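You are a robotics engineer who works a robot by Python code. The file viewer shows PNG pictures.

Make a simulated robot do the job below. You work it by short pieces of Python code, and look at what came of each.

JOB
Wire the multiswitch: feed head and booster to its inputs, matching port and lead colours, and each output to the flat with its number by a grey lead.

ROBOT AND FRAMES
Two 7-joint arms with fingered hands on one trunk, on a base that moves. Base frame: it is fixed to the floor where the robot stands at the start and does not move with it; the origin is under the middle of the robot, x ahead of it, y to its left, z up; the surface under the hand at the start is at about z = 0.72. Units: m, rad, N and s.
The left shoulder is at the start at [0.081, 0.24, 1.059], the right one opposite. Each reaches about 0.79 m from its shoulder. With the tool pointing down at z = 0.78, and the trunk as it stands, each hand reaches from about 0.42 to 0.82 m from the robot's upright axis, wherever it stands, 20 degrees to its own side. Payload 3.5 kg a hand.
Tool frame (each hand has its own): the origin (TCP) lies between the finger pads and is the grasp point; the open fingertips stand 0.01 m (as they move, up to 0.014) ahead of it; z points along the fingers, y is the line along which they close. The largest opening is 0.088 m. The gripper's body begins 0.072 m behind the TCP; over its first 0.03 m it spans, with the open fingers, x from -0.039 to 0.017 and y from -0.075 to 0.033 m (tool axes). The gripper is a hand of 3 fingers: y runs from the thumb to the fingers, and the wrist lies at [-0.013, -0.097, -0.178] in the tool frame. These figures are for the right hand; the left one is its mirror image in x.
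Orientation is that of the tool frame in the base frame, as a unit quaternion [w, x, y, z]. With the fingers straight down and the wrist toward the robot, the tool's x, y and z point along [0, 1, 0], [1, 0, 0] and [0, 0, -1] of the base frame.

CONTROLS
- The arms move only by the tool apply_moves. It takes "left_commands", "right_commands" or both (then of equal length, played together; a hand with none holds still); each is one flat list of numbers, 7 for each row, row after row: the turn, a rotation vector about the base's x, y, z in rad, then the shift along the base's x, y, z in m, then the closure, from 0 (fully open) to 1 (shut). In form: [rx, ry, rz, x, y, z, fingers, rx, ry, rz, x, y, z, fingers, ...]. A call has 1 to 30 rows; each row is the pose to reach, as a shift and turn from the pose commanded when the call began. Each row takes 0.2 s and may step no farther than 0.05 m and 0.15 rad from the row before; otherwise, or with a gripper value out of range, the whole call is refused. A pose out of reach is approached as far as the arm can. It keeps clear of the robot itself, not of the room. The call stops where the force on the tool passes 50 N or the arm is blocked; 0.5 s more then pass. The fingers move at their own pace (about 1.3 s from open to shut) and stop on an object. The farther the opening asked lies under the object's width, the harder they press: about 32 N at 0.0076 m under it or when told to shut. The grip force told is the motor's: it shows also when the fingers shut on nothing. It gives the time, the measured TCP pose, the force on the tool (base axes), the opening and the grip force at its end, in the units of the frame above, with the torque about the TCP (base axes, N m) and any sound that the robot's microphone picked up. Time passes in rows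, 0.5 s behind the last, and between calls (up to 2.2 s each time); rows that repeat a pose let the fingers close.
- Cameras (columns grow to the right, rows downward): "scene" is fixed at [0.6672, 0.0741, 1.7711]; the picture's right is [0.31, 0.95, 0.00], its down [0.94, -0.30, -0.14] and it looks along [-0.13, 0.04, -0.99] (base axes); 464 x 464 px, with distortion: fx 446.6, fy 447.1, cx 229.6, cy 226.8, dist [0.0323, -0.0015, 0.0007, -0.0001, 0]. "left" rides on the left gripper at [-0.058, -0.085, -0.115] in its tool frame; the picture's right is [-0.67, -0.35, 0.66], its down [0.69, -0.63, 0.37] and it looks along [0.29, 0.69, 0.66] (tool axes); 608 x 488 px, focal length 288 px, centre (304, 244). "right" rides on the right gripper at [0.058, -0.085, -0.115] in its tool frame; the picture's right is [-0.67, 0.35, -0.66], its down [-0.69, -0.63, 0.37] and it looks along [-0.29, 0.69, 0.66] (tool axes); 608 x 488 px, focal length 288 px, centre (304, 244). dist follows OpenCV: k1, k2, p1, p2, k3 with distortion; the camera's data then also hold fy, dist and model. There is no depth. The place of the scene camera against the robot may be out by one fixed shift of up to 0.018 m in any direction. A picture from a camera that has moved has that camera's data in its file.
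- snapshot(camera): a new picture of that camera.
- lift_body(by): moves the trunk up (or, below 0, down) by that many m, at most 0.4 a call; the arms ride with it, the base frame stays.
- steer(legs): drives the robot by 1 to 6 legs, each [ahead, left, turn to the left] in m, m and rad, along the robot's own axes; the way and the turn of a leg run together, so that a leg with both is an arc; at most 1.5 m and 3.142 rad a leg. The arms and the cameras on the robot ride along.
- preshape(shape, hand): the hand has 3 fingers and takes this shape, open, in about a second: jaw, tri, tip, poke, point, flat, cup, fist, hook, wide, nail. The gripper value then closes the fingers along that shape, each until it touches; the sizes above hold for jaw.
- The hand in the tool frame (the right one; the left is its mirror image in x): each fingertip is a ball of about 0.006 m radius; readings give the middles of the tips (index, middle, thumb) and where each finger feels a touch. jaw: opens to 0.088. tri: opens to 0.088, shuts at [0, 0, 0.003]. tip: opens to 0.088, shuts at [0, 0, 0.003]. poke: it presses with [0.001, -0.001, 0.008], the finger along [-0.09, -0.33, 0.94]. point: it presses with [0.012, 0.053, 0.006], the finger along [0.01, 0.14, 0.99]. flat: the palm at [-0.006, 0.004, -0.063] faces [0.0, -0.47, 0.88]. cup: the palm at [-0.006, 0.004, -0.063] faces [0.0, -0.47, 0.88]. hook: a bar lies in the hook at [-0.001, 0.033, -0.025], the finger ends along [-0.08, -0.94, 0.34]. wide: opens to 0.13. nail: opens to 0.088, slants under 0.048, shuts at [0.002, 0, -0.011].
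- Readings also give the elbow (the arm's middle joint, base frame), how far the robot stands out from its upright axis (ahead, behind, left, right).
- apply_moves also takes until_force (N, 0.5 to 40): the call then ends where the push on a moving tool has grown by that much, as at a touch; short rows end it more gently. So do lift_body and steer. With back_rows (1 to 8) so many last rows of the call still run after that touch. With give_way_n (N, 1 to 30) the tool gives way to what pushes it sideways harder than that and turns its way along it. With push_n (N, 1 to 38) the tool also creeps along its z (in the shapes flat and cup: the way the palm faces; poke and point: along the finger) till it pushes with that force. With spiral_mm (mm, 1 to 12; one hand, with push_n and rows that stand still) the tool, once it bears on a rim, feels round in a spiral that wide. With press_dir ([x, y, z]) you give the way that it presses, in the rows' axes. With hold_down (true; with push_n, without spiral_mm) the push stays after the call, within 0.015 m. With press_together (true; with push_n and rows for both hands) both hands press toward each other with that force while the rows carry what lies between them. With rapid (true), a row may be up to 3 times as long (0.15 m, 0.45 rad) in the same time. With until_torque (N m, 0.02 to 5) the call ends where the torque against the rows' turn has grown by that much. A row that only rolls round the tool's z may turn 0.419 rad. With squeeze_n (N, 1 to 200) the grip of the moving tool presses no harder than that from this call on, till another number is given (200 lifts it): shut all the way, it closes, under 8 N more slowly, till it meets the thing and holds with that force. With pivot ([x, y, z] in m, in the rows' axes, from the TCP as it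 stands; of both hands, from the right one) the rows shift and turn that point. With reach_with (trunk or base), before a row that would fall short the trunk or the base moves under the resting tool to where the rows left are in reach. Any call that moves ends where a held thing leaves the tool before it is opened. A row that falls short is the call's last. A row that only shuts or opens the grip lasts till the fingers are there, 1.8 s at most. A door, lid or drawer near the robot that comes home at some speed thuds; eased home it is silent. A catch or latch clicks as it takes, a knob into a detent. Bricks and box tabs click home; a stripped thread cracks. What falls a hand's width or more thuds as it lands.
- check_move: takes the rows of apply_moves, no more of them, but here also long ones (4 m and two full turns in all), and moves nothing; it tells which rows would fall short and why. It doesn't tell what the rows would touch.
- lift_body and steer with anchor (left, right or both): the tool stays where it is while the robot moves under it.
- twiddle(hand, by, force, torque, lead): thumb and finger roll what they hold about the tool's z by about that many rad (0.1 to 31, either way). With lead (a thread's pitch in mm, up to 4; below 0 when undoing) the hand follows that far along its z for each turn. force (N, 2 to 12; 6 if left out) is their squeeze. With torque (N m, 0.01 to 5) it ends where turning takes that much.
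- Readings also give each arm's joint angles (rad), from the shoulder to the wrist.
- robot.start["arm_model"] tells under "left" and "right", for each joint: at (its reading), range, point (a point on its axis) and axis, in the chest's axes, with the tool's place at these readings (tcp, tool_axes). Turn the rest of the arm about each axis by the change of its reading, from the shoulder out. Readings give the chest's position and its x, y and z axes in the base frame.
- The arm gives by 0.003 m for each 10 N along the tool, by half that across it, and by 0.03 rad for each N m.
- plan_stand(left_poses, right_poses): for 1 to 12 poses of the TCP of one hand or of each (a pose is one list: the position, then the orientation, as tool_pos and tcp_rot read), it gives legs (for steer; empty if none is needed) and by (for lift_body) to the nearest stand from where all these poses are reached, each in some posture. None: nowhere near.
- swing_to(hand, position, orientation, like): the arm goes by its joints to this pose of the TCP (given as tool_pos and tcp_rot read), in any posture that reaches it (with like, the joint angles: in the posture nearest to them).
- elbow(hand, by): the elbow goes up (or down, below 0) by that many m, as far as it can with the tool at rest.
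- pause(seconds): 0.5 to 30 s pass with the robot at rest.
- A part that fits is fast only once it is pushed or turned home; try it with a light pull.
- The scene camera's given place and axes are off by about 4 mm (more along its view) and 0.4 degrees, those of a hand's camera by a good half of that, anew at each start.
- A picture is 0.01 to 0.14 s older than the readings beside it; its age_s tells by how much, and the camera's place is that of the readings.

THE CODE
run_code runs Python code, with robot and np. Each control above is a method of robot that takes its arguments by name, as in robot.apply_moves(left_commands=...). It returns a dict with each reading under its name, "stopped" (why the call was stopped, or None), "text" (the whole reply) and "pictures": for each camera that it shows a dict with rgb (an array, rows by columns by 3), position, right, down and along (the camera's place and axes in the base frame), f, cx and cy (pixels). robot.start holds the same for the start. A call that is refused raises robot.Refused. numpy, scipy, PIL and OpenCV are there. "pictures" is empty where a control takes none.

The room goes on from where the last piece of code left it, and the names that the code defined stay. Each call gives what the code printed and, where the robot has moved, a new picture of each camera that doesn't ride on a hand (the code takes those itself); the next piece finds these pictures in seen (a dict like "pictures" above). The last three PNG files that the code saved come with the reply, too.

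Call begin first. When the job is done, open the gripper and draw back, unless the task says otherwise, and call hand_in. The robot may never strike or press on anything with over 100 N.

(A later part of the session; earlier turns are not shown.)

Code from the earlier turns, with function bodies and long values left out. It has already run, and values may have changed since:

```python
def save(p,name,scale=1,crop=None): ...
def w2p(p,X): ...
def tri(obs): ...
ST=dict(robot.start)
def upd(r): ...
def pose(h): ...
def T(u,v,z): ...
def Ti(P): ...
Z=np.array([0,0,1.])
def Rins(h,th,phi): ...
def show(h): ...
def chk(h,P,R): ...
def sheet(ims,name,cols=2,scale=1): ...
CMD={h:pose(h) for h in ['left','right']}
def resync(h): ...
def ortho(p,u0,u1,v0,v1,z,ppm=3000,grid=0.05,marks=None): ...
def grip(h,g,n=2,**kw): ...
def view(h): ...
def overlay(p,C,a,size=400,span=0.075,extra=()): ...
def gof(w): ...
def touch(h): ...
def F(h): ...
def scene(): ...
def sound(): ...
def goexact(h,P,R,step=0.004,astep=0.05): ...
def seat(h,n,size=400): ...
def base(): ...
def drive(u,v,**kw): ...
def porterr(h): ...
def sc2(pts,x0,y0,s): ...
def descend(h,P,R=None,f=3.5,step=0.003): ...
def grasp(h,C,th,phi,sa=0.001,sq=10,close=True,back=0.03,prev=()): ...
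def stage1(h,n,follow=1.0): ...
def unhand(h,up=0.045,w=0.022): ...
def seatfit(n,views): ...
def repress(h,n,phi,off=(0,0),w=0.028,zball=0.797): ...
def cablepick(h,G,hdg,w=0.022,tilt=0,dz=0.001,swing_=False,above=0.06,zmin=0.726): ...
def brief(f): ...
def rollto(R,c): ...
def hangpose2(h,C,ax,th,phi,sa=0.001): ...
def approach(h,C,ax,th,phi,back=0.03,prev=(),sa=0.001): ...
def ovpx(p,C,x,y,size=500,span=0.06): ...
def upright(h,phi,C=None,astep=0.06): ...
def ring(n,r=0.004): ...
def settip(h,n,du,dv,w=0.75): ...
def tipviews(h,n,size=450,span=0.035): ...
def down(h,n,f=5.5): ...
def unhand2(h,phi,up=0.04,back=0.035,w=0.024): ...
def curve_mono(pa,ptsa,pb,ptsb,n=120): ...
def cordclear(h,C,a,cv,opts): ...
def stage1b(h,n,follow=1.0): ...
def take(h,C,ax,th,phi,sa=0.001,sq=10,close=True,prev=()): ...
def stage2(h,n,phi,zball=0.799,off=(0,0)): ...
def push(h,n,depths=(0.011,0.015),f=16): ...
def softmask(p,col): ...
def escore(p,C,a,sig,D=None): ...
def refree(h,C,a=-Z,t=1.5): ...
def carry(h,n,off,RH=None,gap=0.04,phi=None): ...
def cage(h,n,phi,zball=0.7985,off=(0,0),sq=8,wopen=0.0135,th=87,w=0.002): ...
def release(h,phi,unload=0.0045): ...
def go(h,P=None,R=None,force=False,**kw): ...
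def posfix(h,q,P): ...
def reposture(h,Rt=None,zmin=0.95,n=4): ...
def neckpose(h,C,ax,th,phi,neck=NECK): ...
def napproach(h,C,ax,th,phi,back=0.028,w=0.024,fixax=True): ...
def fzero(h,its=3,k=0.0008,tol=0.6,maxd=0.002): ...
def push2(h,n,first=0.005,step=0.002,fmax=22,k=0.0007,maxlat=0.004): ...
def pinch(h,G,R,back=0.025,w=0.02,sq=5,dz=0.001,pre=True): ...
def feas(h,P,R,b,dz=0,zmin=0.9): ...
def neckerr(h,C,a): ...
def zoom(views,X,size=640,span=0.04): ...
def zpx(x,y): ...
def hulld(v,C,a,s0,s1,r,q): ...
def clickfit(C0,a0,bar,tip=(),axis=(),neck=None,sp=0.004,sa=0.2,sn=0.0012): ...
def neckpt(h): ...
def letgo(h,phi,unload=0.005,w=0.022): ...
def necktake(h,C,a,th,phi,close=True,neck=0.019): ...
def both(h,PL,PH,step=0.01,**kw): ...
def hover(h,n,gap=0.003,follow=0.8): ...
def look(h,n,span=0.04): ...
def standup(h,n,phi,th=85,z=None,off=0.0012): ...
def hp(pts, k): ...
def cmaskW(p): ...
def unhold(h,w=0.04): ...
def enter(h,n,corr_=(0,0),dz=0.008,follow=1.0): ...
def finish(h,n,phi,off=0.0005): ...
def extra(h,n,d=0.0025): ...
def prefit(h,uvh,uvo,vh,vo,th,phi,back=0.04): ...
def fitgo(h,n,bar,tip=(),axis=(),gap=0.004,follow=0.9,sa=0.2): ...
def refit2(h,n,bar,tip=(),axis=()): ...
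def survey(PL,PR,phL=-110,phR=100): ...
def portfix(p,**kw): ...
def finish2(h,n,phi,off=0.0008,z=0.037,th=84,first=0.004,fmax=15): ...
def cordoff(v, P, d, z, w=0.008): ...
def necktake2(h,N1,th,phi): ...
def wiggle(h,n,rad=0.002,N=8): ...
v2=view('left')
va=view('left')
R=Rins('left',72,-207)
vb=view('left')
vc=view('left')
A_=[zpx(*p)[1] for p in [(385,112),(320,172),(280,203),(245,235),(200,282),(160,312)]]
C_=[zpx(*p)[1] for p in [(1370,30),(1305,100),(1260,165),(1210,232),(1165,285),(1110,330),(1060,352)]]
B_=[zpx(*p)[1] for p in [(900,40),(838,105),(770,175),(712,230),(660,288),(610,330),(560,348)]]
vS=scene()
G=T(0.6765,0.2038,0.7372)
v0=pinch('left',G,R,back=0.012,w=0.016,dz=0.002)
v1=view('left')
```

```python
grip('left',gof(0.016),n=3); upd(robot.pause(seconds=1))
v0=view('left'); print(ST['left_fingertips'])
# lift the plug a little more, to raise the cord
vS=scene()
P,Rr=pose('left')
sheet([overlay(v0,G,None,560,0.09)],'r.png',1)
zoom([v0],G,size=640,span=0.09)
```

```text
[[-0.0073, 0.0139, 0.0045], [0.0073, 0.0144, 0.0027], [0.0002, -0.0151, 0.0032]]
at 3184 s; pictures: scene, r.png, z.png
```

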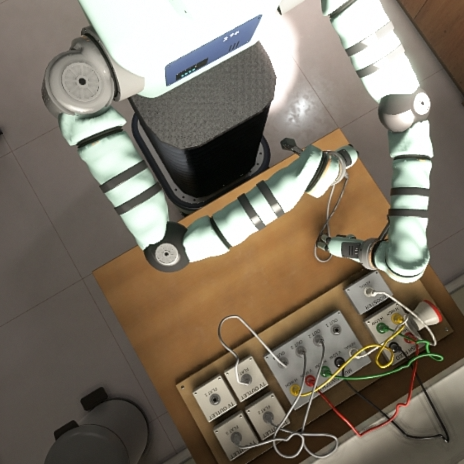

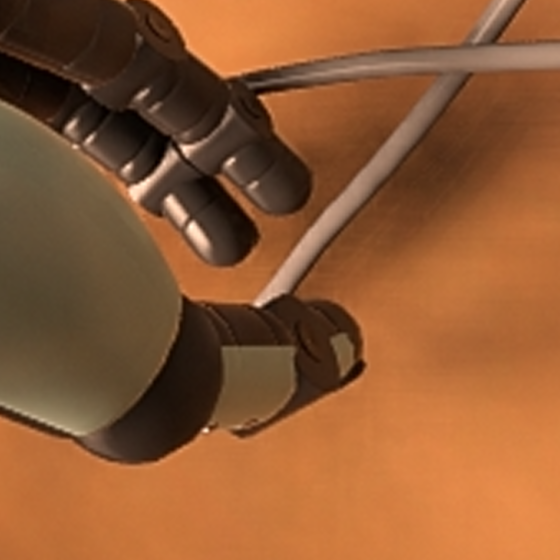

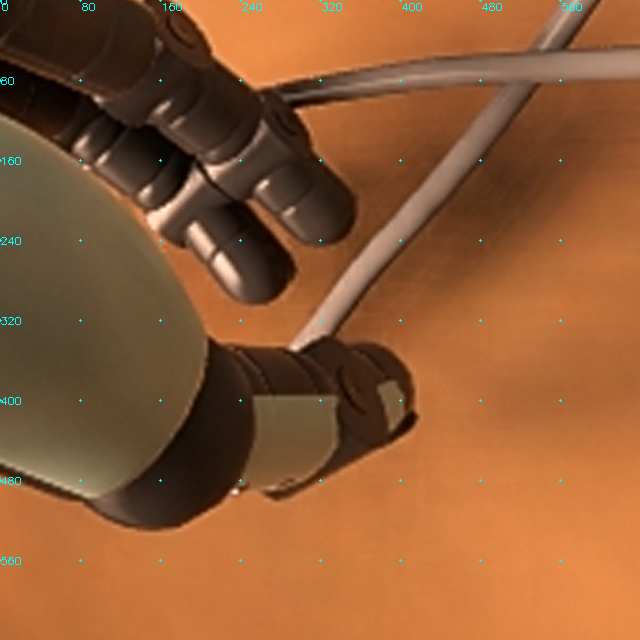

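```python
Rr=CMD['left'][1]
r=go('left',CMD['left'][0]+Rr@np.array([0.0,0.003,0.0052]),step=0.002,hold=2,quiet=True,until_force=3.5); print(r['stopped'])
v0=view('left')
grip('left',1.0,n=4,squeeze_n=5); show('left'); print(touch('left'),ST['left_fingertips'])
v1=view('left')
sheet([overlay(v,G,None,560,0.09) for v in (v0,v1)],'r.png',2)
```

```text
None
left T [0.6754 0.2003 0.7347] F [-0.4  0.1 -0.8] w 0.0001 gf 4.5 q [ 1.32  0.46 -1.    0.84  2.48 -1.98 -0.73] el [0.53 0.39 0.96] stop None
None [[-0.0073, -0.0019, 0.0023], [0.0068, 0.0019, 0.0052], [0.0, -0.0057, 0.0032]]
at 3188 s; pictures: scene, r.png
```

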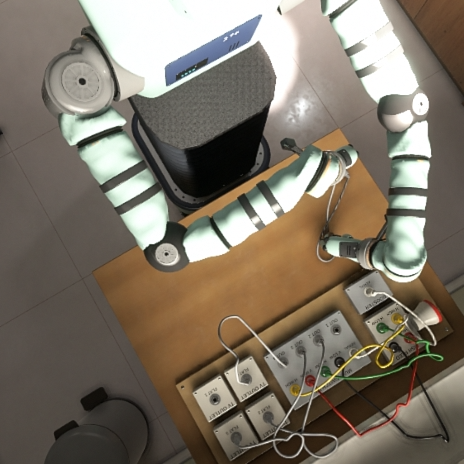

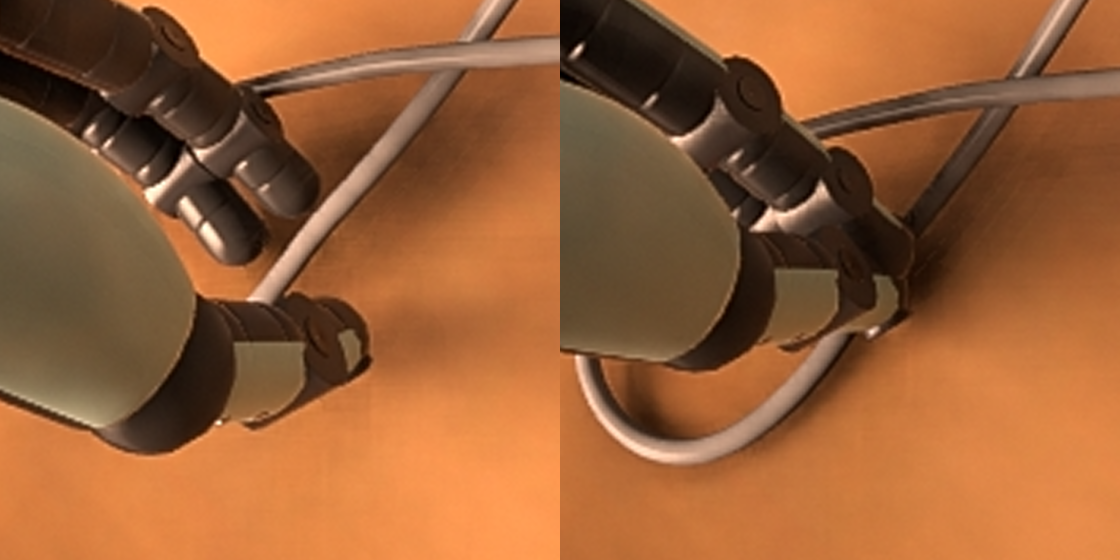

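```python
grip('left',gof(0.016),n=3)
go('left',CMD['left'][0]-0.06*Rr[:,2],step=0.008,quiet=True)
go('left',T(0.73,0.33,0.90),Rins('left',86,-170),step=0.015,quiet=True)
r=go('right',T(0.57,0.24,0.92),step=0.006,quiet=True,until_force=3); print(r['stopped'],touch('right'))
v1=view('left')
r=go('right',T(0.60,0.20,1.0),Rins('right',90,165),step=0.006,quiet=True,until_force=3); print(r['stopped'],touch('right'))
sheet([v1,view('left')],'r.png',2)
```

```text
None [[0.0078, 0.0065, 0.0029], [-0.0073, 0.0072, 0.0015], [0.0005, -0.0066, 0.0025]]
None [[0.007, 0.0058, 0.0028], [-0.008, 0.0072, 0.0035], [-0.0005, -0.0075, 0.0013]]
at 3205 s; pictures: scene, r.png
```

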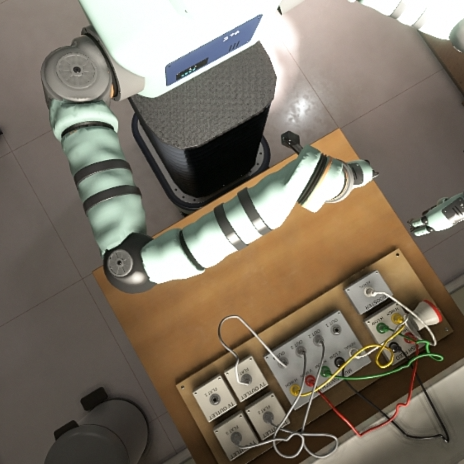

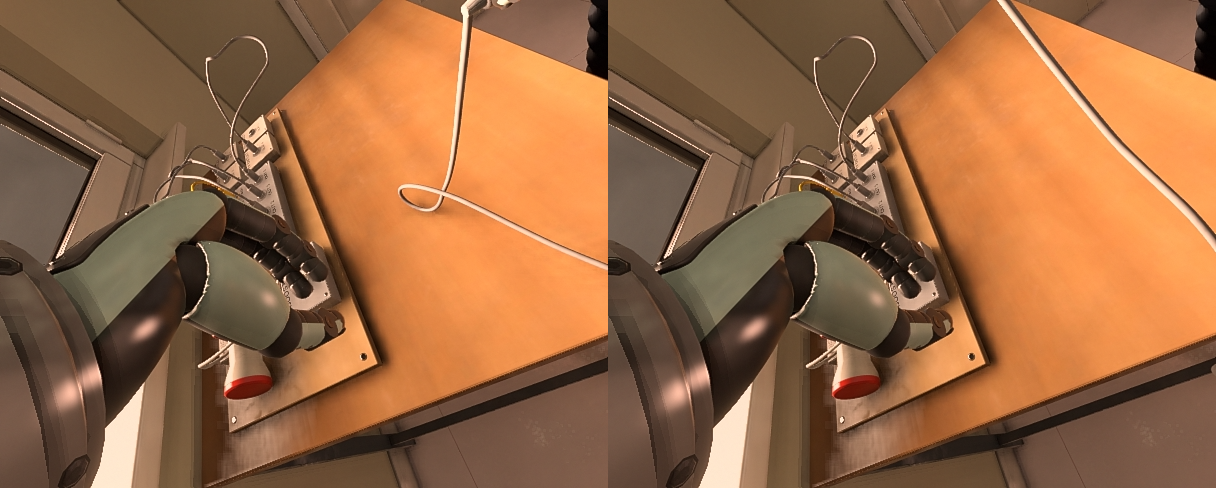

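```python
v0=view('right')
go('left',T(0.70,0.36,0.92),Rins('left',90,-215),step=0.015,quiet=True)
v1=view('left'); print(F('right'))
sheet([v0,v1],'r.png',2)
```

```text
[-0.6 -0.4 -0.7]
at 3211 s; pictures: scene, r.png
```

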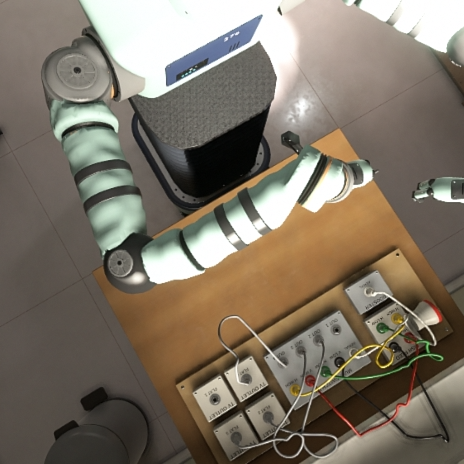

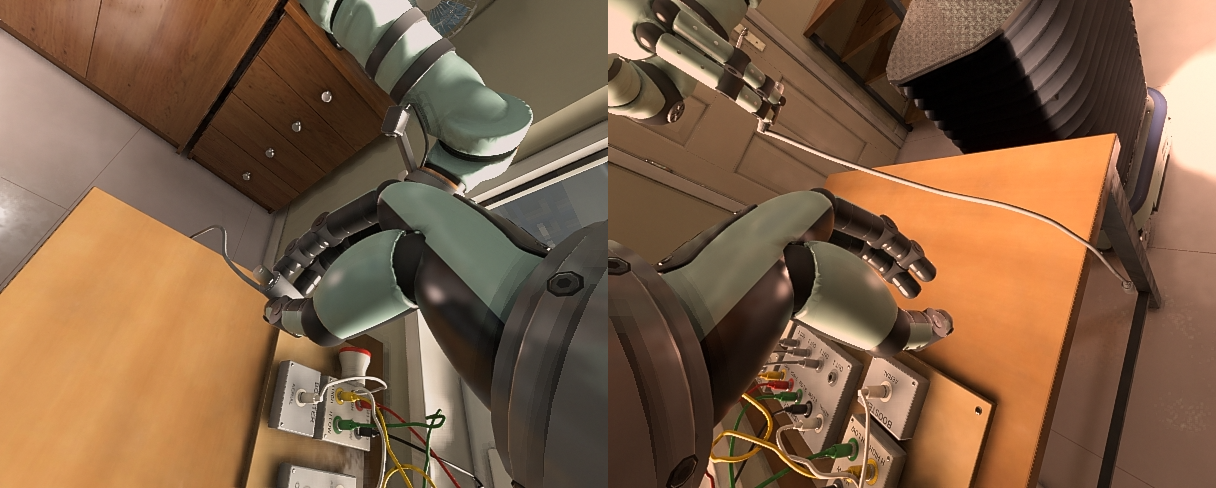

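```python
print(chk('right',T(0.61,0.20,1.12),Rins('right',75,150))[:80])
r=go('right',T(0.61,0.20,1.12),Rins('right',75,150),step=0.005,quiet=True,until_force=3); print(r['stopped'],touch('right'),F('right'))
v1=view('left')
sheet([view('right'),v1],'r.png',2)
```

```text
every row is in reach
right T [0.6052 0.2008 1.0616] F [-0.3 -1.1 -0.4] w 0.0065 gf 0.1 q [ 1.86  0.67 -0.94  1.7   2.1  -1.49  0.79] el [ 0.55 -0.17  1.14] stop stopped in row 1 (right hand): the held thing left the tool; the commanded pose is now the measured one
stopped in row 1 (right hand): the held thing left the tool; the commanded pose is now the measured one None [-0.3 -1.1 -0.4]
at 3217 s; pictures: scene, r.png
```

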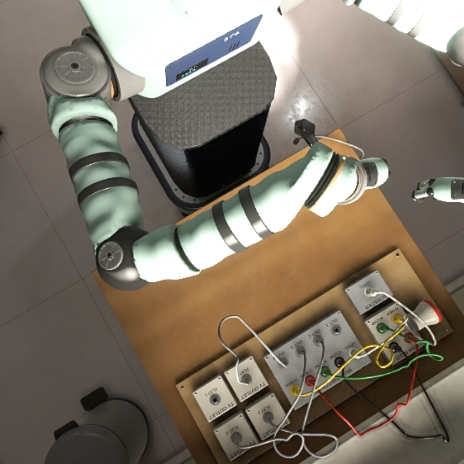

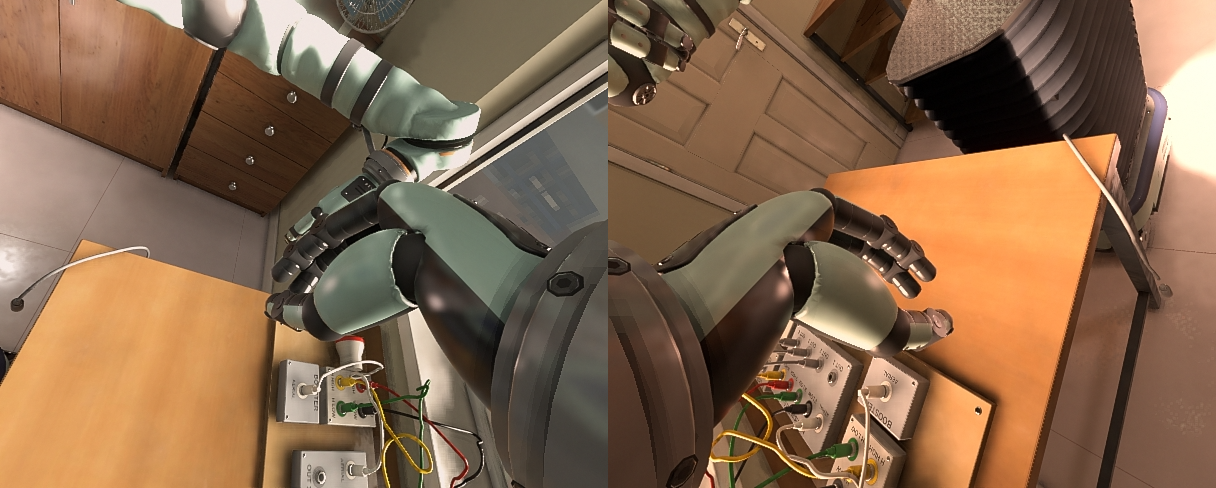

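```python
vR=view('right'); vL=view('left'); vS=scene()
print(ST['sounds'] if 'sounds' in ST else sound())
save(np.hstack([ortho(v,0.40,0.62,0.24,0.44,0.724,ppm=2400) for v in (vL,vR,vS)]),'o.png')
sheet([vR,vL],'r.png',2)
```

```text
['heard: thud']
at 3221 s; pictures: o.png, r.png
```

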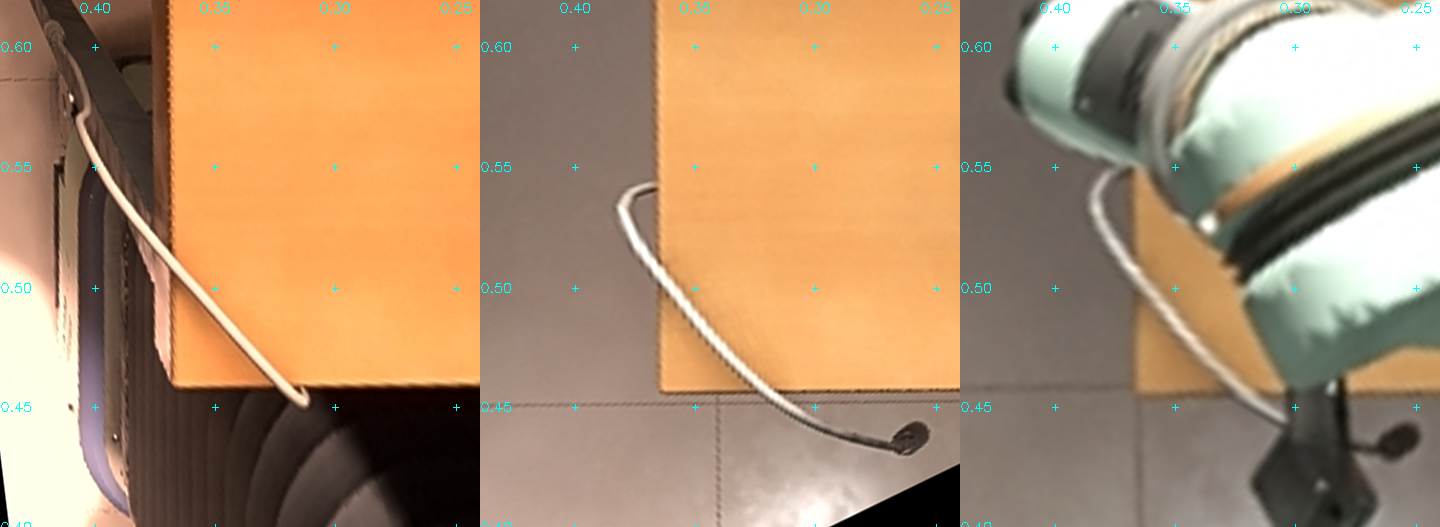

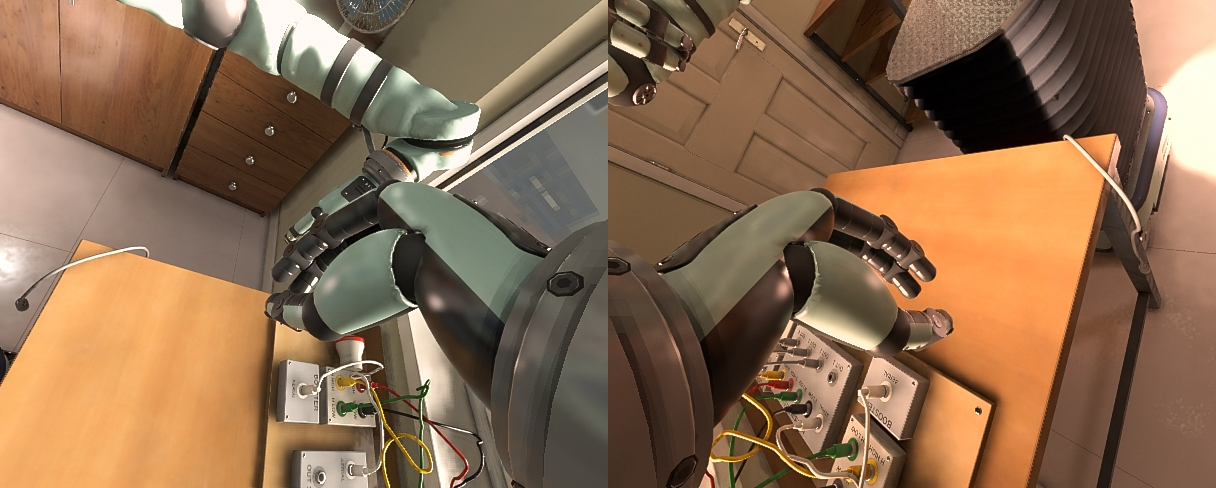

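```python
p=w2p(vS,T(0.437,0.2575,0.724)); X,r=tri([(vR,22,303),(vS,*p)]); print('near plug',Ti(X),r)
b=base(); print(b)
for hh,ph in (('left',-140),('right',220),('right',45)):
    for bb in (b,(0.10,0.12),(0.05,0.12),(0.05,0.2),(0.10,0.25)):
        print(hh,ph,np.round(bb[:2],2),feas(hh,T(0.485,0.345,0.735),Rins(hh,90,ph),bb))
```

```text
near plug [0.4092 0.2974 0.5947] [[0.3, 0.0], [-0.1, -0.0]]
[0.1487 0.1165 0.221 ]
left -140 [0.15 0.12] m 0.10 q [-0.02  1.09 -0.22  2.41  1.25 -1.14  0.24] el [0.22 0.62 0.92]
left -140 [0.1  0.12] m 0.23 q [ 0.23  1.17 -0.39  2.28  1.29 -1.06  0.27] el [0.23 0.63 0.93]
left -140 [0.05 0.12] m 0.39 q [ 0.37  1.06 -0.39  2.12  1.39 -1.16  0.2 ] el [0.21 0.61 0.91]
left -140 [0.05 0.2 ] m 0.35 q [ 0.71  1.07 -0.83  2.17  1.15 -1.09  0.59] el [0.28 0.67 0.93]
left -140 [0.1  0.25] m 0.19 q [ 0.84  1.03 -1.08  2.32  0.92 -1.18  0.96] el [0.36 0.7  0.94]
right 220 [0.15 0.12] m 0.36 q [ 1.52 -0.05 -1.39  1.13  2.08 -1.15 -0.66] el [0.51 0.   0.97]
right 220 [0.1  0.12] m 0.33 q [ 1.68 -0.07 -1.58  0.9   2.47 -1.1  -0.95] el [0.46 0.02 1.01]
right 220 [0.05 0.12] m 0.15 q [ 1.63 -0.25 -1.35  0.4   2.46 -1.41 -1.1 ] el [0.38 0.07 0.99]
right 220 [0.05 0.2 ] m 0.55 q [ 1.48  0.15 -1.3   1.05  2.24 -1.34 -0.88] el [0.43 0.03 0.97]
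right 220 [0.1  0.25] m 0.73 q [ 1.27  0.33 -1.17  1.49  2.   -1.43 -0.62] el [0.47 0.01 0.93]
right 45 [0.15 0.12] None
right 45 [0.1  0.12] None
right 45 [0.05 0.12] None
right 45 [0.05 0.2 ] m 0.04 q [ 2.24 -0.36 -2.24  1.06  2.37 -1.43  2.89] el [0.35 0.2  1.11]
right 45 [0.1  0.25] m 0.08 q [ 1.45 -0.03 -1.45  1.49  2.02 -2.78 -2.51] el [0.46 0.12 0.95]
at 3221 s; pictures: none, as the robot has not moved
```

```python
grip('right',gof(0.024),n=2)
go('right',T(0.66,0.05,0.98),Rins('right',85,140),step=0.02,quiet=True)
drive(0.05,0.125)
print(Ti(pose('left')[0]),Ti(pose('right')[0]))
va=view('left')
go('left',T(0.53,0.40,0.88),Rins('left',90,-165),g=gof(0.02),step=0.015,quiet=True); show('left')
vb=view('left')
go('right',T(0.52,0.17,0.86),Rins('right',85,165),step=0.02,quiet=True)
vR=view('right'); vS=scene()
sheet([va,vb,vR],'r.png',2)
```

```text
base [0.0497 0.1312 0.225 ] None
[0.6016 0.3693 0.9188] [0.5629 0.0574 0.9793]
left T [0.53   0.3992 0.8788] F [ 0.4  0.3 -0.6] w 0.02 gf 0.1 q [ 0.74  1.31 -0.35  1.88  2.27 -1.5  -0.28] el [0.27 0.64 1.01] stop None
at 3234 s; pictures: scene, r.png
```

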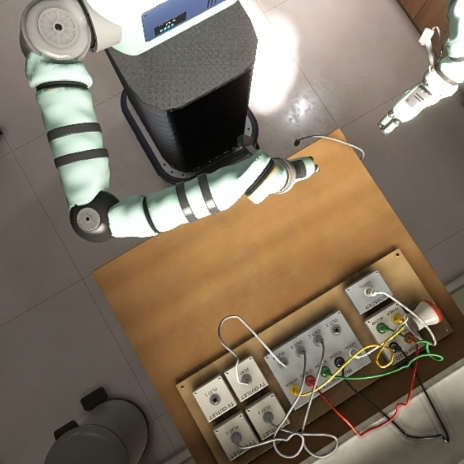

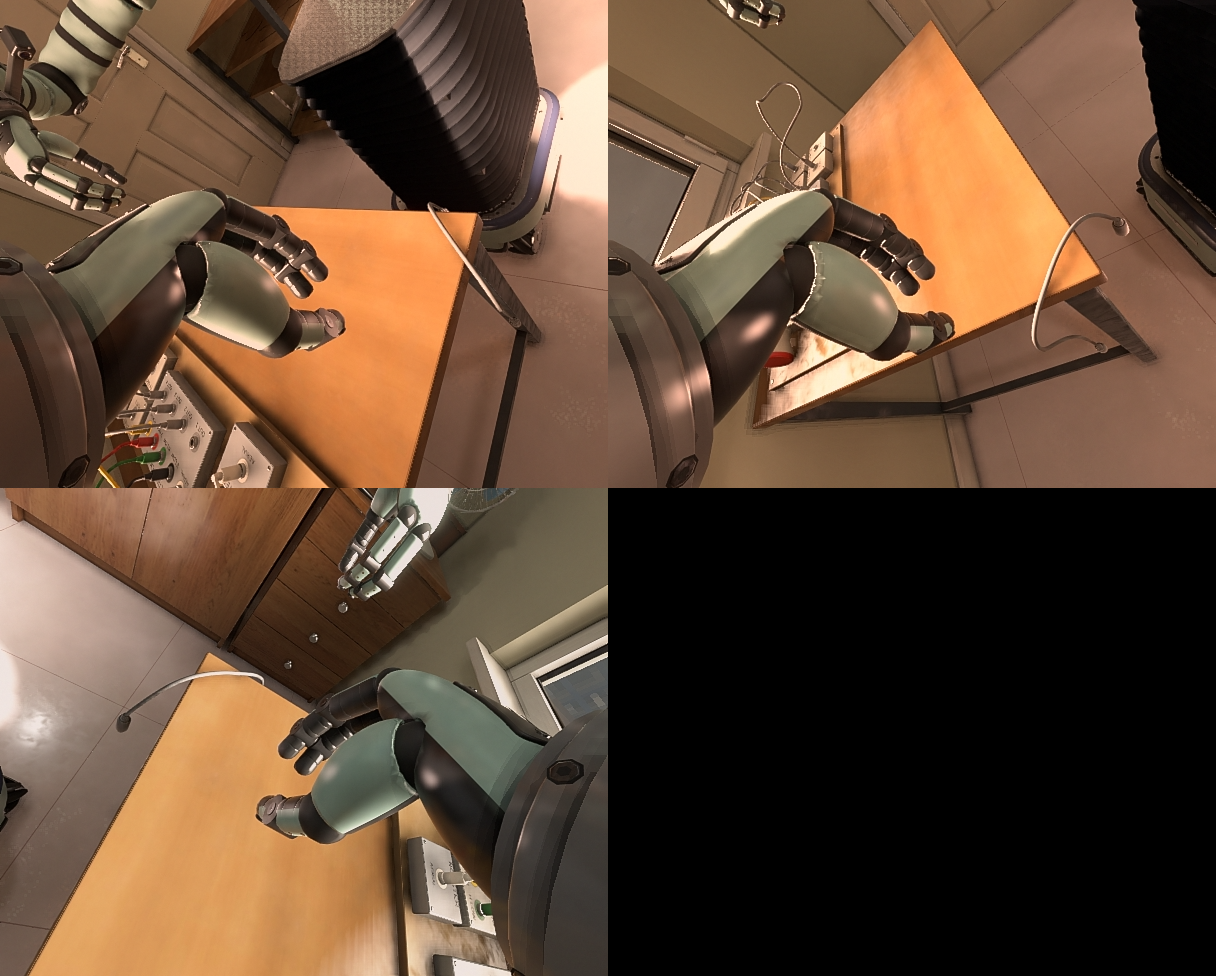

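```python
X,r=tri([(vb,1121-608,227),(vR,123,722-488)]); print('near plug',Ti(X),r)
X,r=tri([(vb,1101-608,347),(va,522,331)]); print('left plug',Ti(X),r)
pa=[(1113,218),(1100,215),(1085,218),(1072,229),(1062,247),(1052,268),(1044,289),(1038,310),(1034,328)]
pb=[(128,712),(140,703),(160,690),(185,680),(205,676),(225,674),(245,674),(258,677),(263,684)]
cvD=curve_mono(vb,[(x-608,y) for x,y in pa],vR,[(x,y-488) for x,y in pb],n=150)
d=np.array([-0.76,-0.65])
for P in [(0.472,0.333),(0.485,0.345),(0.498,0.356)]:
    P=np.array(P); R_=np.array([cordoff(v,P,d,0.728,w=0.01) for v in (va,vb,vR)])
    A=np.c_[np.ones(3),R_[:,1]]; x=np.linalg.lstsq(A,R_[:,0],rcond=None)[0]
    print(P,np.round(R_[:,0]*1000,2),np.round(R_[:,1],2),'off %.1f z %.4f'%(x[0]*1000,0.728+x[1]))
save(np.hstack([ortho(v,0.42,0.56,0.27,0.41,0.728,ppm=3200,marks=[(0.485,0.345)]) for v in (va,vb,vR)]),'o.png')
```

```text
near plug [0.4138 0.2906 0.6189] [[0.7, -0.4], [0.7, 0.4]]
left plug [0.525  0.3724 0.3963] [[1.8, 3.7], [-4.2, -1.5]]
0 [0.4192 0.296  0.6589] s 0.000 e 50.0
1 [0.4398 0.3159 0.7154] s 0.063 e 26.7
2 [0.4455 0.313  0.7183] s 0.070 e 9.0
3 [0.4566 0.3194 0.723 ] s 0.084 e 0.2
4 [0.4715 0.3331 0.7269] s 0.105 e 0.3
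5 [0.4877 0.3477 0.7279] s 0.126 e 0.5
6 [0.5028 0.3619 0.7261] s 0.147 e 0.0
7 [0.517  0.3751 0.7195] s 0.168 e 0.4
8 [0.5303 0.3855 0.7084] s 0.188 e 50.0
[0.472 0.333] [ 0.11 -1.97  2.59] [-0.07 -0.43  0.65] off 0.1 z 0.7321
[0.485 0.345] [ 0.12 -2.    2.6 ] [-0.07 -0.43  0.65] off 0.0 z 0.7322
[0.498 0.356] [1.16 0.03 1.74] [-0.07 -0.43  0.65] off 0.9 z 0.7295
at 3234 s; pictures: o.png
```

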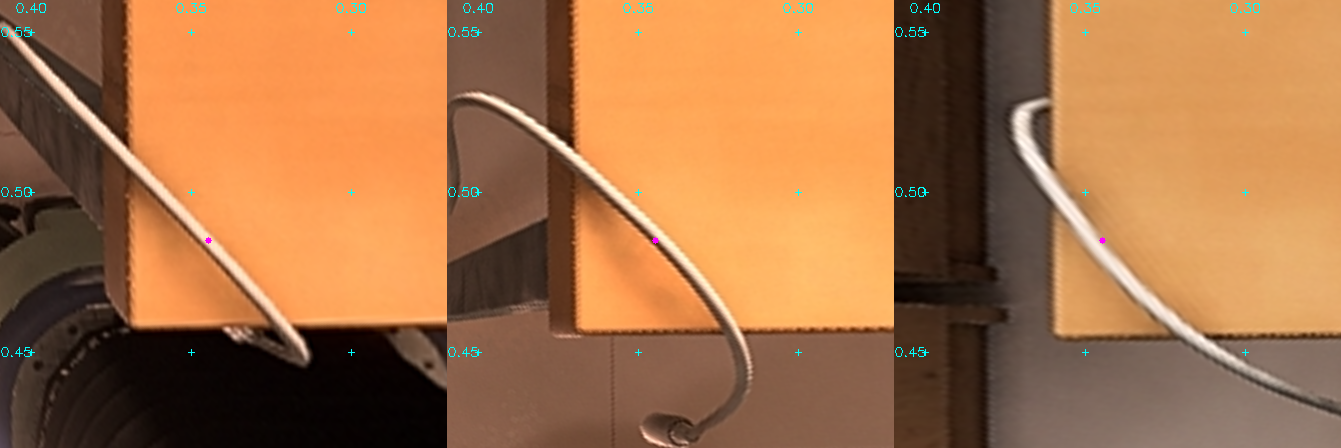

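```python
G=T(0.4885,0.348,0.730); R=Rins('left',90,-137)
go('left',G+0.08*Z,R,g=gof(0.02),step=0.015,quiet=True); v1=view('left')
go('left',G+0.028*Z,R,step=0.008,quiet=True); show('left')
go('right',T(0.50,0.22,0.80),Rins('right',70,165),step=0.015,quiet=True)
v2=view('left'); vR=view('right')
d=np.array([-0.73,-0.68])
for P in [(0.478,0.338),(0.4885,0.348),(0.496,0.355)]:
    P=np.array(P); R_=np.array([cordoff(v,P,d,0.730,w=0.008) for v in (va,vb,v1,v2,vR)])
    A=np.c_[np.ones(5),R_[:,1]]; x=np.linalg.lstsq(A,R_[:,0],rcond=None)[0]
    print(P,np.round(R_[:,0]*1000,2),np.round(R_[:,1],2),'off %.1f z %.4f'%(x[0]*1000,0.730+x[1]))
sheet([overlay(v,G,None,460,0.10) for v in (v1,v2,vR)],'r.png',3)
```

```text
left T [0.4888 0.3484 0.7578] F [-0.7  0.2  0.9] w 0.02 gf 0.1 q [ 0.45  1.18 -0.46  2.19  1.38 -1.12  0.37] el [0.23 0.63 0.94] stop None
[0.478 0.338] [ 0.54 -0.92 -0.9   3.69  1.39] [-0.05 -0.42 -0.43 -0.59  0.67] off 0.8 z 0.7301
[0.4885 0.348 ] [ 0.44 -0.74 -2.03 -0.57  0.26] [-0.05 -0.42 -0.43 -0.59  0.68] off -0.3 z 0.7312
[0.496 0.355] [ 0.55  0.03  0.28 -0.52  1.3 ] [-0.05 -0.42 -0.43 -0.59  0.68] off 0.5 z 0.7312
at 3241 s; pictures: scene, r.png
```

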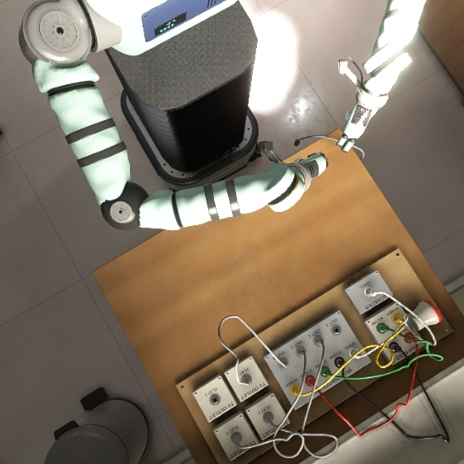

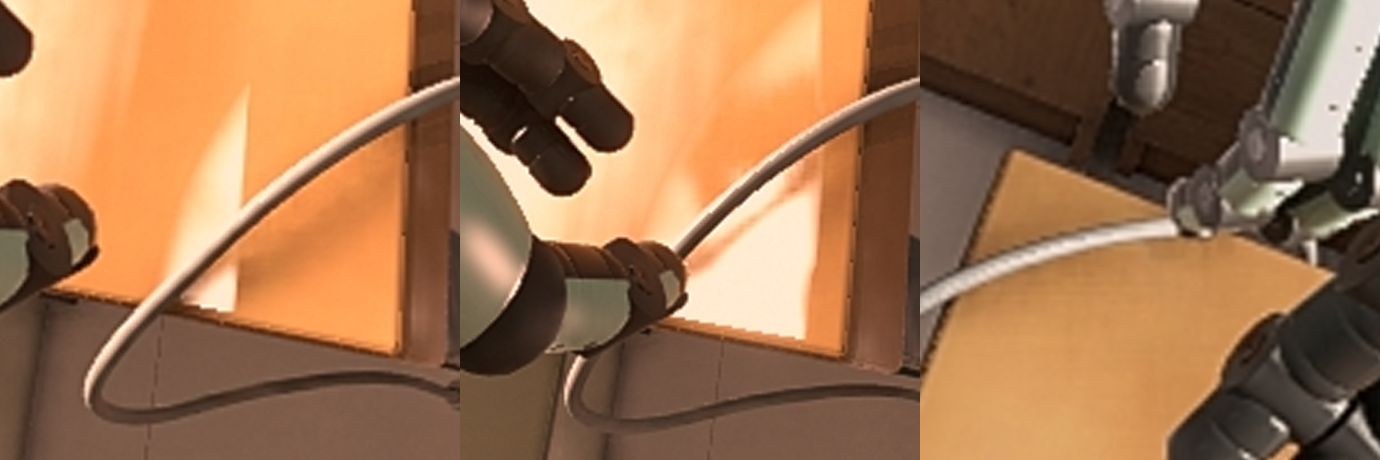

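```python
G=T(0.4885,0.348,0.7315)
v0=pinch('left',G,R,back=0.012,w=0.02,dz=0.001)
v1=view('left'); v2=view('right')
sheet([overlay(v,G,None,460,0.10) for v in (v0,v1,v2)],'r.png',3)
```

```text
left T [0.4879 0.3475 0.7322] F [-0.8  0.3  0. ] w 0.0 gf 4.7 q [ 0.43  1.13 -0.5   2.14  1.32 -1.09  0.32] el [0.22 0.62 0.93] stop None
[-, [0.0096, 0.0019, 0.0119], -] [[-0.0075, 0.0041, 0.0043], [0.0061, 0.0026, 0.005], [-0.0002, -0.0077, 0.004]]
at 3246 s; pictures: scene, r.png
```

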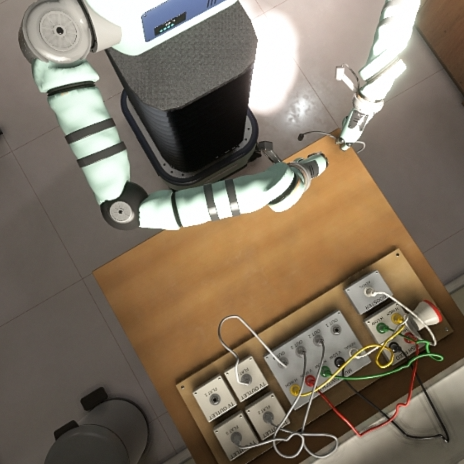

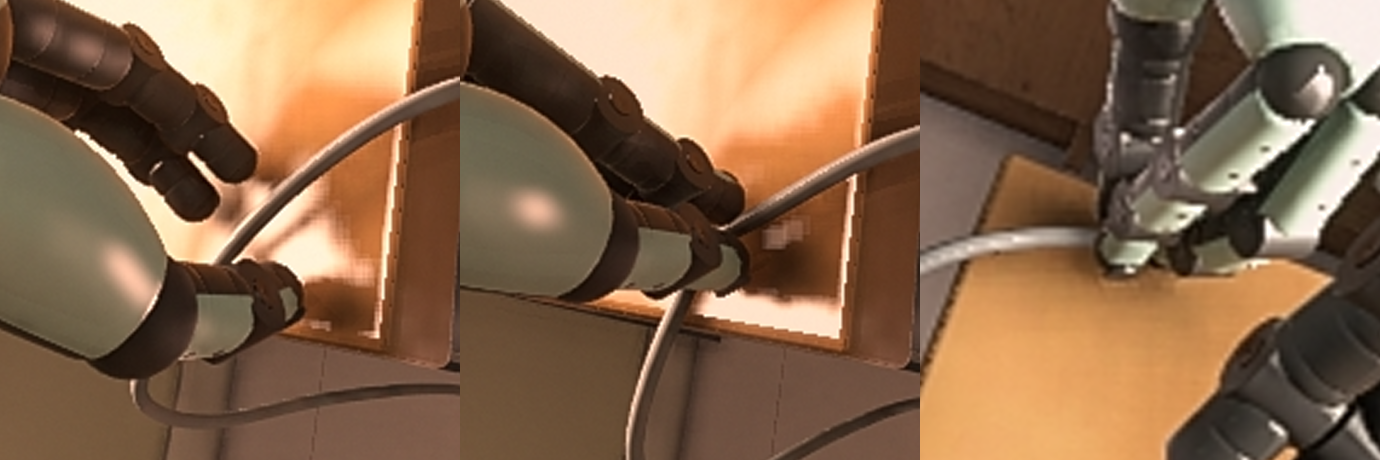

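```python
r=go('left',CMD['left'][0]+0.01*Z,step=0.002,quiet=True); print(touch('left'),ST['left_fingertips'],ST['left_finger_force'])
r=go('left',CMD['left'][0]+0.02*Z,step=0.003,quiet=True); print(touch('left'),ST['left_fingertips'],ST['left_finger_force'])
v1=view('left'); v2=view('right')
sheet([overlay(v,pose('left')[0],None,560,0.12) for v in (v1,v2)],'r.png',2)
for P,th,ph in [((0.48,0.46,0.78),90,-137),((0.50,0.46,0.95),85,-130),((0.53,0.45,1.13),75,-120)]:
    print(P,chk('left',T(*P),Rins('left',th,ph))[:70])
```

```text
None [[-0.0082, 0.0024, 0.0033], [0.0061, 0.0026, 0.005], [-0.0002, -0.0077, 0.004]] 4.8
None [[-0.0082, 0.0024, 0.0033], [0.0061, 0.0026, 0.005], [-0.0002, -0.0077, 0.004]] 5.3
(0.48, 0.46, 0.78) every row is in reach
(0.5, 0.46, 0.95) every row is in reach
(0.53, 0.45, 1.13) every row is in reach
at 3253 s; pictures: scene, r.png
```

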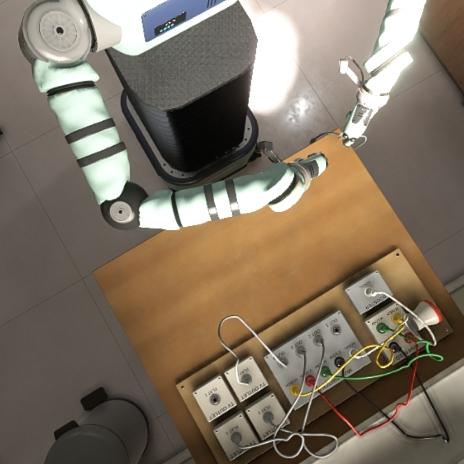

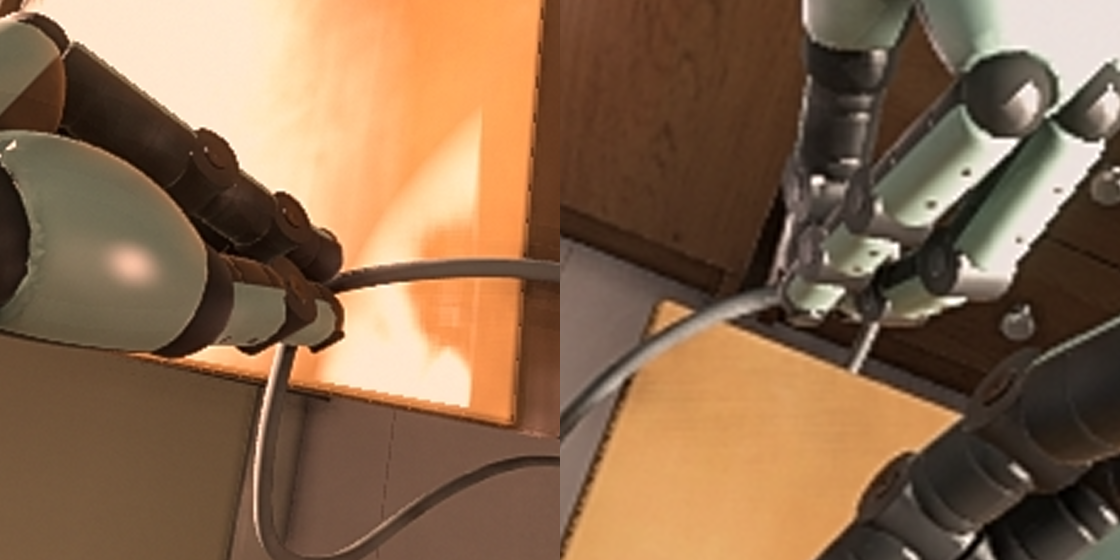

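```python
go('right',T(0.54,0.16,0.86),Rins('right',70,160),step=0.015,quiet=True)
r=go('left',T(0.478,0.43,0.785),Rins('left',90,-137),step=0.004,quiet=True,until_force=2.5); print(r['stopped'],ST['left_fingertips'])
v1=view('left')
r=go('left',T(0.485,0.44,0.96),Rins('left',86,-134),step=0.005,quiet=True,until_force=2.5); print(r['stopped'],ST['left_fingertips'])
sheet([v1,view('left'),view('right')],'r.png',2)
```

```text
None [[-0.0082, 0.0024, 0.0033], [0.0061, 0.0026, 0.005], [-0.0002, -0.0077, 0.004]]
None [[-0.0082, 0.0024, 0.0033], [0.0061, 0.0026, 0.005], [-0.0002, -0.0077, 0.004]]
at 3276 s; pictures: scene, r.png
```

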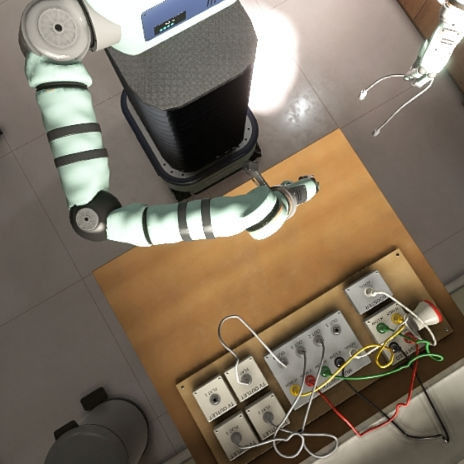

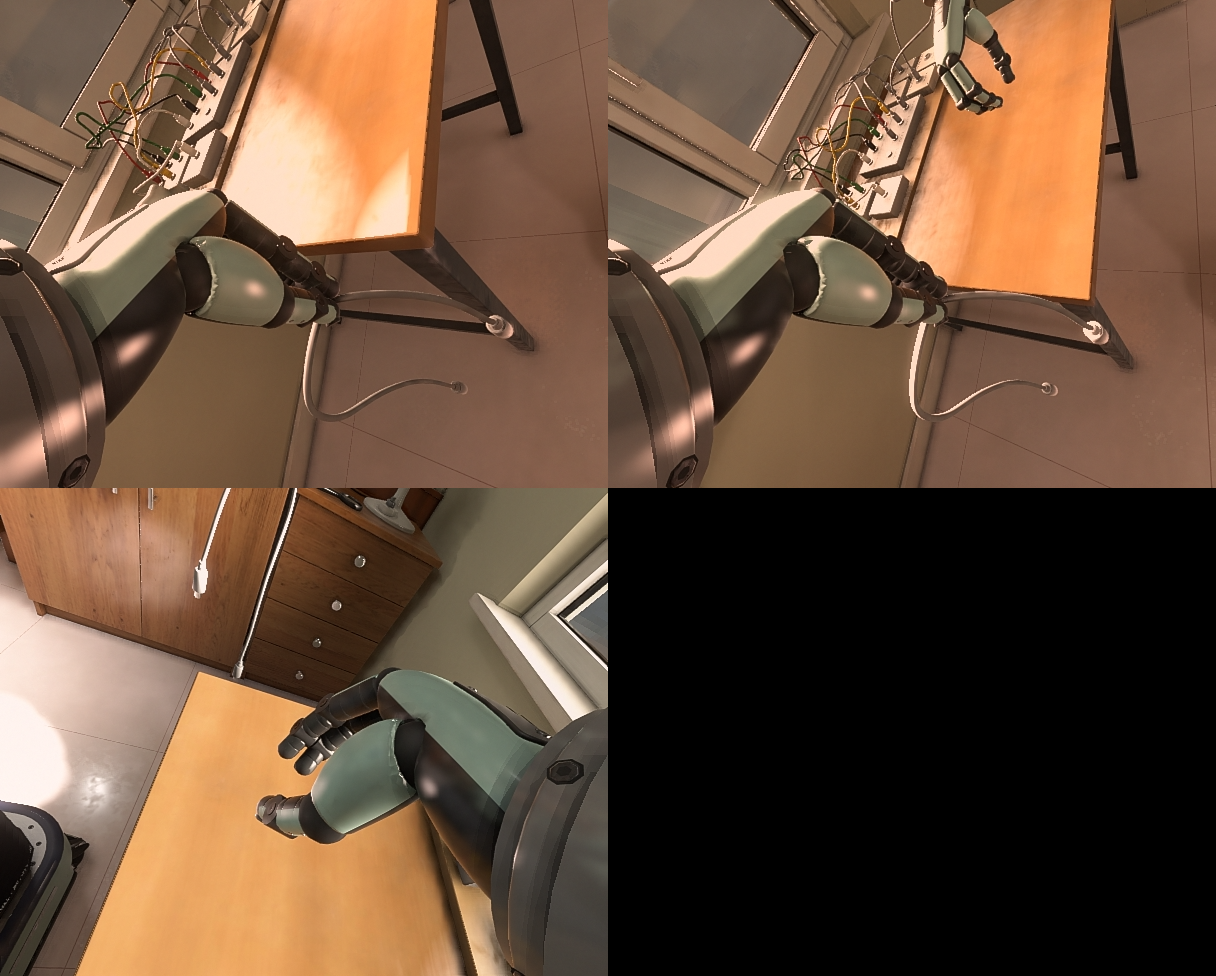

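```python
vL=view('left'); vR=view('right'); H=pose('left')[0]
X,r=tri([(vL,441,388),(vR,238,180)]); print('long',Ti(X-H),r)
X,r=tri([(vL,488,333),(vR,200,92)]); print('short',Ti(X-H),r)
r=go('left',T(0.52,0.44,1.14),Rins('left',76,-122),step=0.006,quiet=True,until_force=2.5); print(r['stopped'],ST['left_fingertips'])
go('right',T(0.55,-0.02,0.92),Rins('right',75,110),step=0.02,quiet=True)
r=go('left',T(0.58,0.24,1.19),Rins('left',68,-100),step=0.008,quiet=True); show('left')
sheet([view('left'),view('right')],'r.png',2)
```

```text
long [ 0.0163  0.028  -0.3022] [[0.1, -0.0], [0.1, -0.0]]
short [-0.0515 -0.0241 -0.1542] [[-1.2, 0.0], [-0.7, -0.1]]
None [[-0.0082, 0.0024, 0.0033], [0.0061, 0.0026, 0.005], [-0.0002, -0.0077, 0.004]]
left T [0.5809 0.2396 1.1898] F [-0.4 -0.3 -0.2] w 0.0 gf 5.1 q [-0.59  2.56  1.42  1.49  2.47 -1.3   1.16] el [0.29 0.52 1.27] stop None
at 3302 s; pictures: scene, r.png
```

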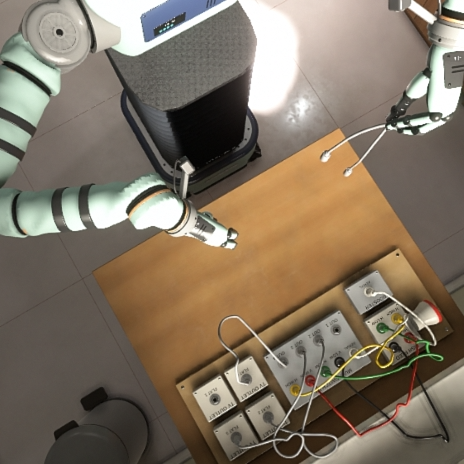

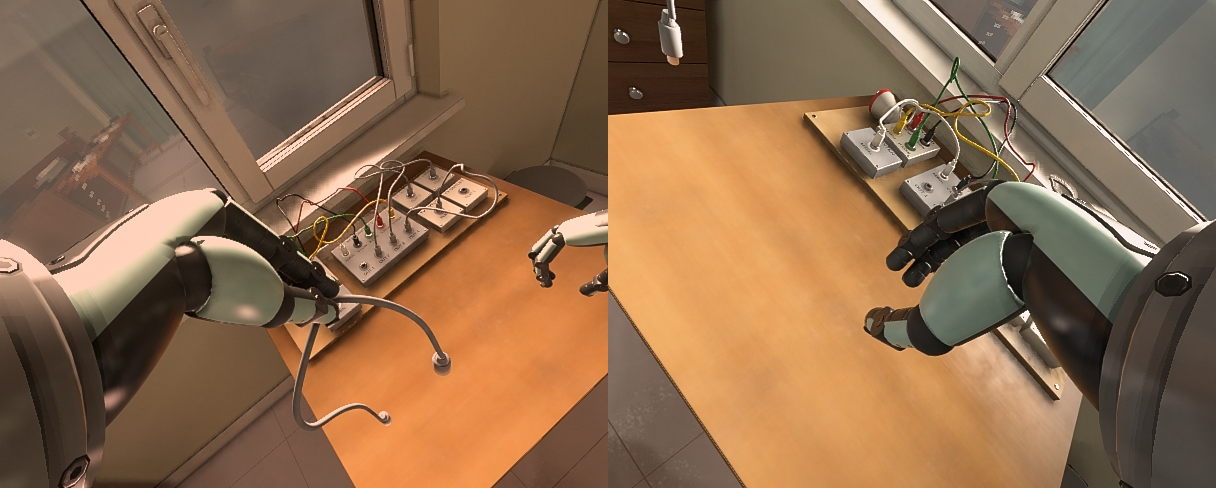

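```python
print([ (j.get('range')) for j in robot.start['arm_model']['left']['joints']] if 'joints' in robot.start['arm_model']['left'] else robot.start['arm_model']['left'].keys())
r=upd(robot.elbow(hand='left',by=-0.2)); resync('left'); show('left'); print(r['text'][:300])
```

```text
dict_keys(['at', 'range', 'point', 'axis', 'slides', 'tcp', 'tool_axes'])
left T [0.5794 0.2397 1.1905] F [0.6 0.8 0.6] w 0.0 gf 4.9 q [-0.75  2.55  1.64  1.5   2.38 -1.39  1.24] el [0.3  0.52 1.25] stop None
clock: 3305.9
left_tool_pos: [0.5131, 0.3604, 1.1905]
left_tcp_rot: [0.137, 0.679, 0.71, -0.131]
left_wrist_force: [0.4, 0.9, 0.6]
left_wrist_torque: [-0.03, 0.0, 0.0]
left_gripper_width: 0.0
left_finger_force: 4.9
left_shape: tri
left_fingertips: [[-0.0082, 0.0024, 0.0033], [0.0061, 0.0026, 0.005],
at 3306 s; pictures: scene
```

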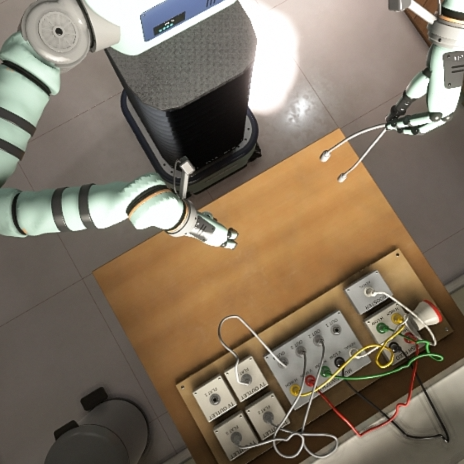

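```python
am=robot.start['arm_model']['left']; print(am['range']); print(am['at']); print(np.round(am['axis'],2))
print(r['text'][-400:])
b=base()
print(feas('left',pose('left')[0],pose('left')[1],b))
```

```text
[[-1.15192, 2.96706], [-0.40143, 2.56563], [-2.56563, 2.56563], [0.03491, 2.51327], [-2.86234, 2.86234], [-2.86234, 2.86234], [-3.00197, 3.00197]]
[-0.06178, 1.63729, 0.88994, 2.18917, 2.13908, -1.79821, 1.22103]
[[ 0.   -0.95 -0.3 ]
 [ 1.    0.02 -0.06]
 [ 0.01 -1.   -0.07]
 [ 0.74  0.06 -0.67]
 [-0.56  0.61 -0.56]
 [-0.9  -0.3  -0.32]
 [-0.78 -0.    0.63]]
91, 0.0024]]
right_joint angles: [1.286, 1.33, -0.913, 2.176, 1.581, -1.185, 1.3]
right_elbow: [0.3995, -0.2766, 1.0735]
trunk travel left (down, up): [-0.155, 0.299]
robot x, y, heading: [0.0201, 0.139, 0.225]
stands out: [0.573, 0.251, 0.47, 0.544]
chest position: [0.0647, 0.1435, 1.0739]
chest axes: [[0.9481, 0.2127, -0.2366], [-0.2188, 0.9758, 0.0002], [0.2309, 0.0516, 0.9716]]
stops so far: 1
m 0.68 q [ 1.78  1.04 -0.56  1.68  2.19 -2.02  1.69] el [0.4  0.52 1.15]
at 3306 s; pictures: none, as the robot has not moved
```

```python
r=upd(robot.lift_body(by=0.2,anchor='left')); resync('left'); resync('right'); show('left')
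r=upd(robot.elbow(hand='left',by=-0.25)); resync('left'); show('left')
```

```text
left T [0.5811 0.2401 1.1899] F [-0.2  0.  -0.6] w 0.0 gf 5.0 q [-0.83  2.56  1.58  1.54  2.33 -1.27  1.19] el [0.3  0.53 1.27] stop None
left T [0.5797 0.2395 1.1887] F [-0.3 -0.1 -0.8] w 0.0 gf 5.1 q [-0.82  2.56  1.58  1.54  2.33 -1.27  1.19] el [0.3  0.52 1.27] stop None
at 3311 s; pictures: scene
```

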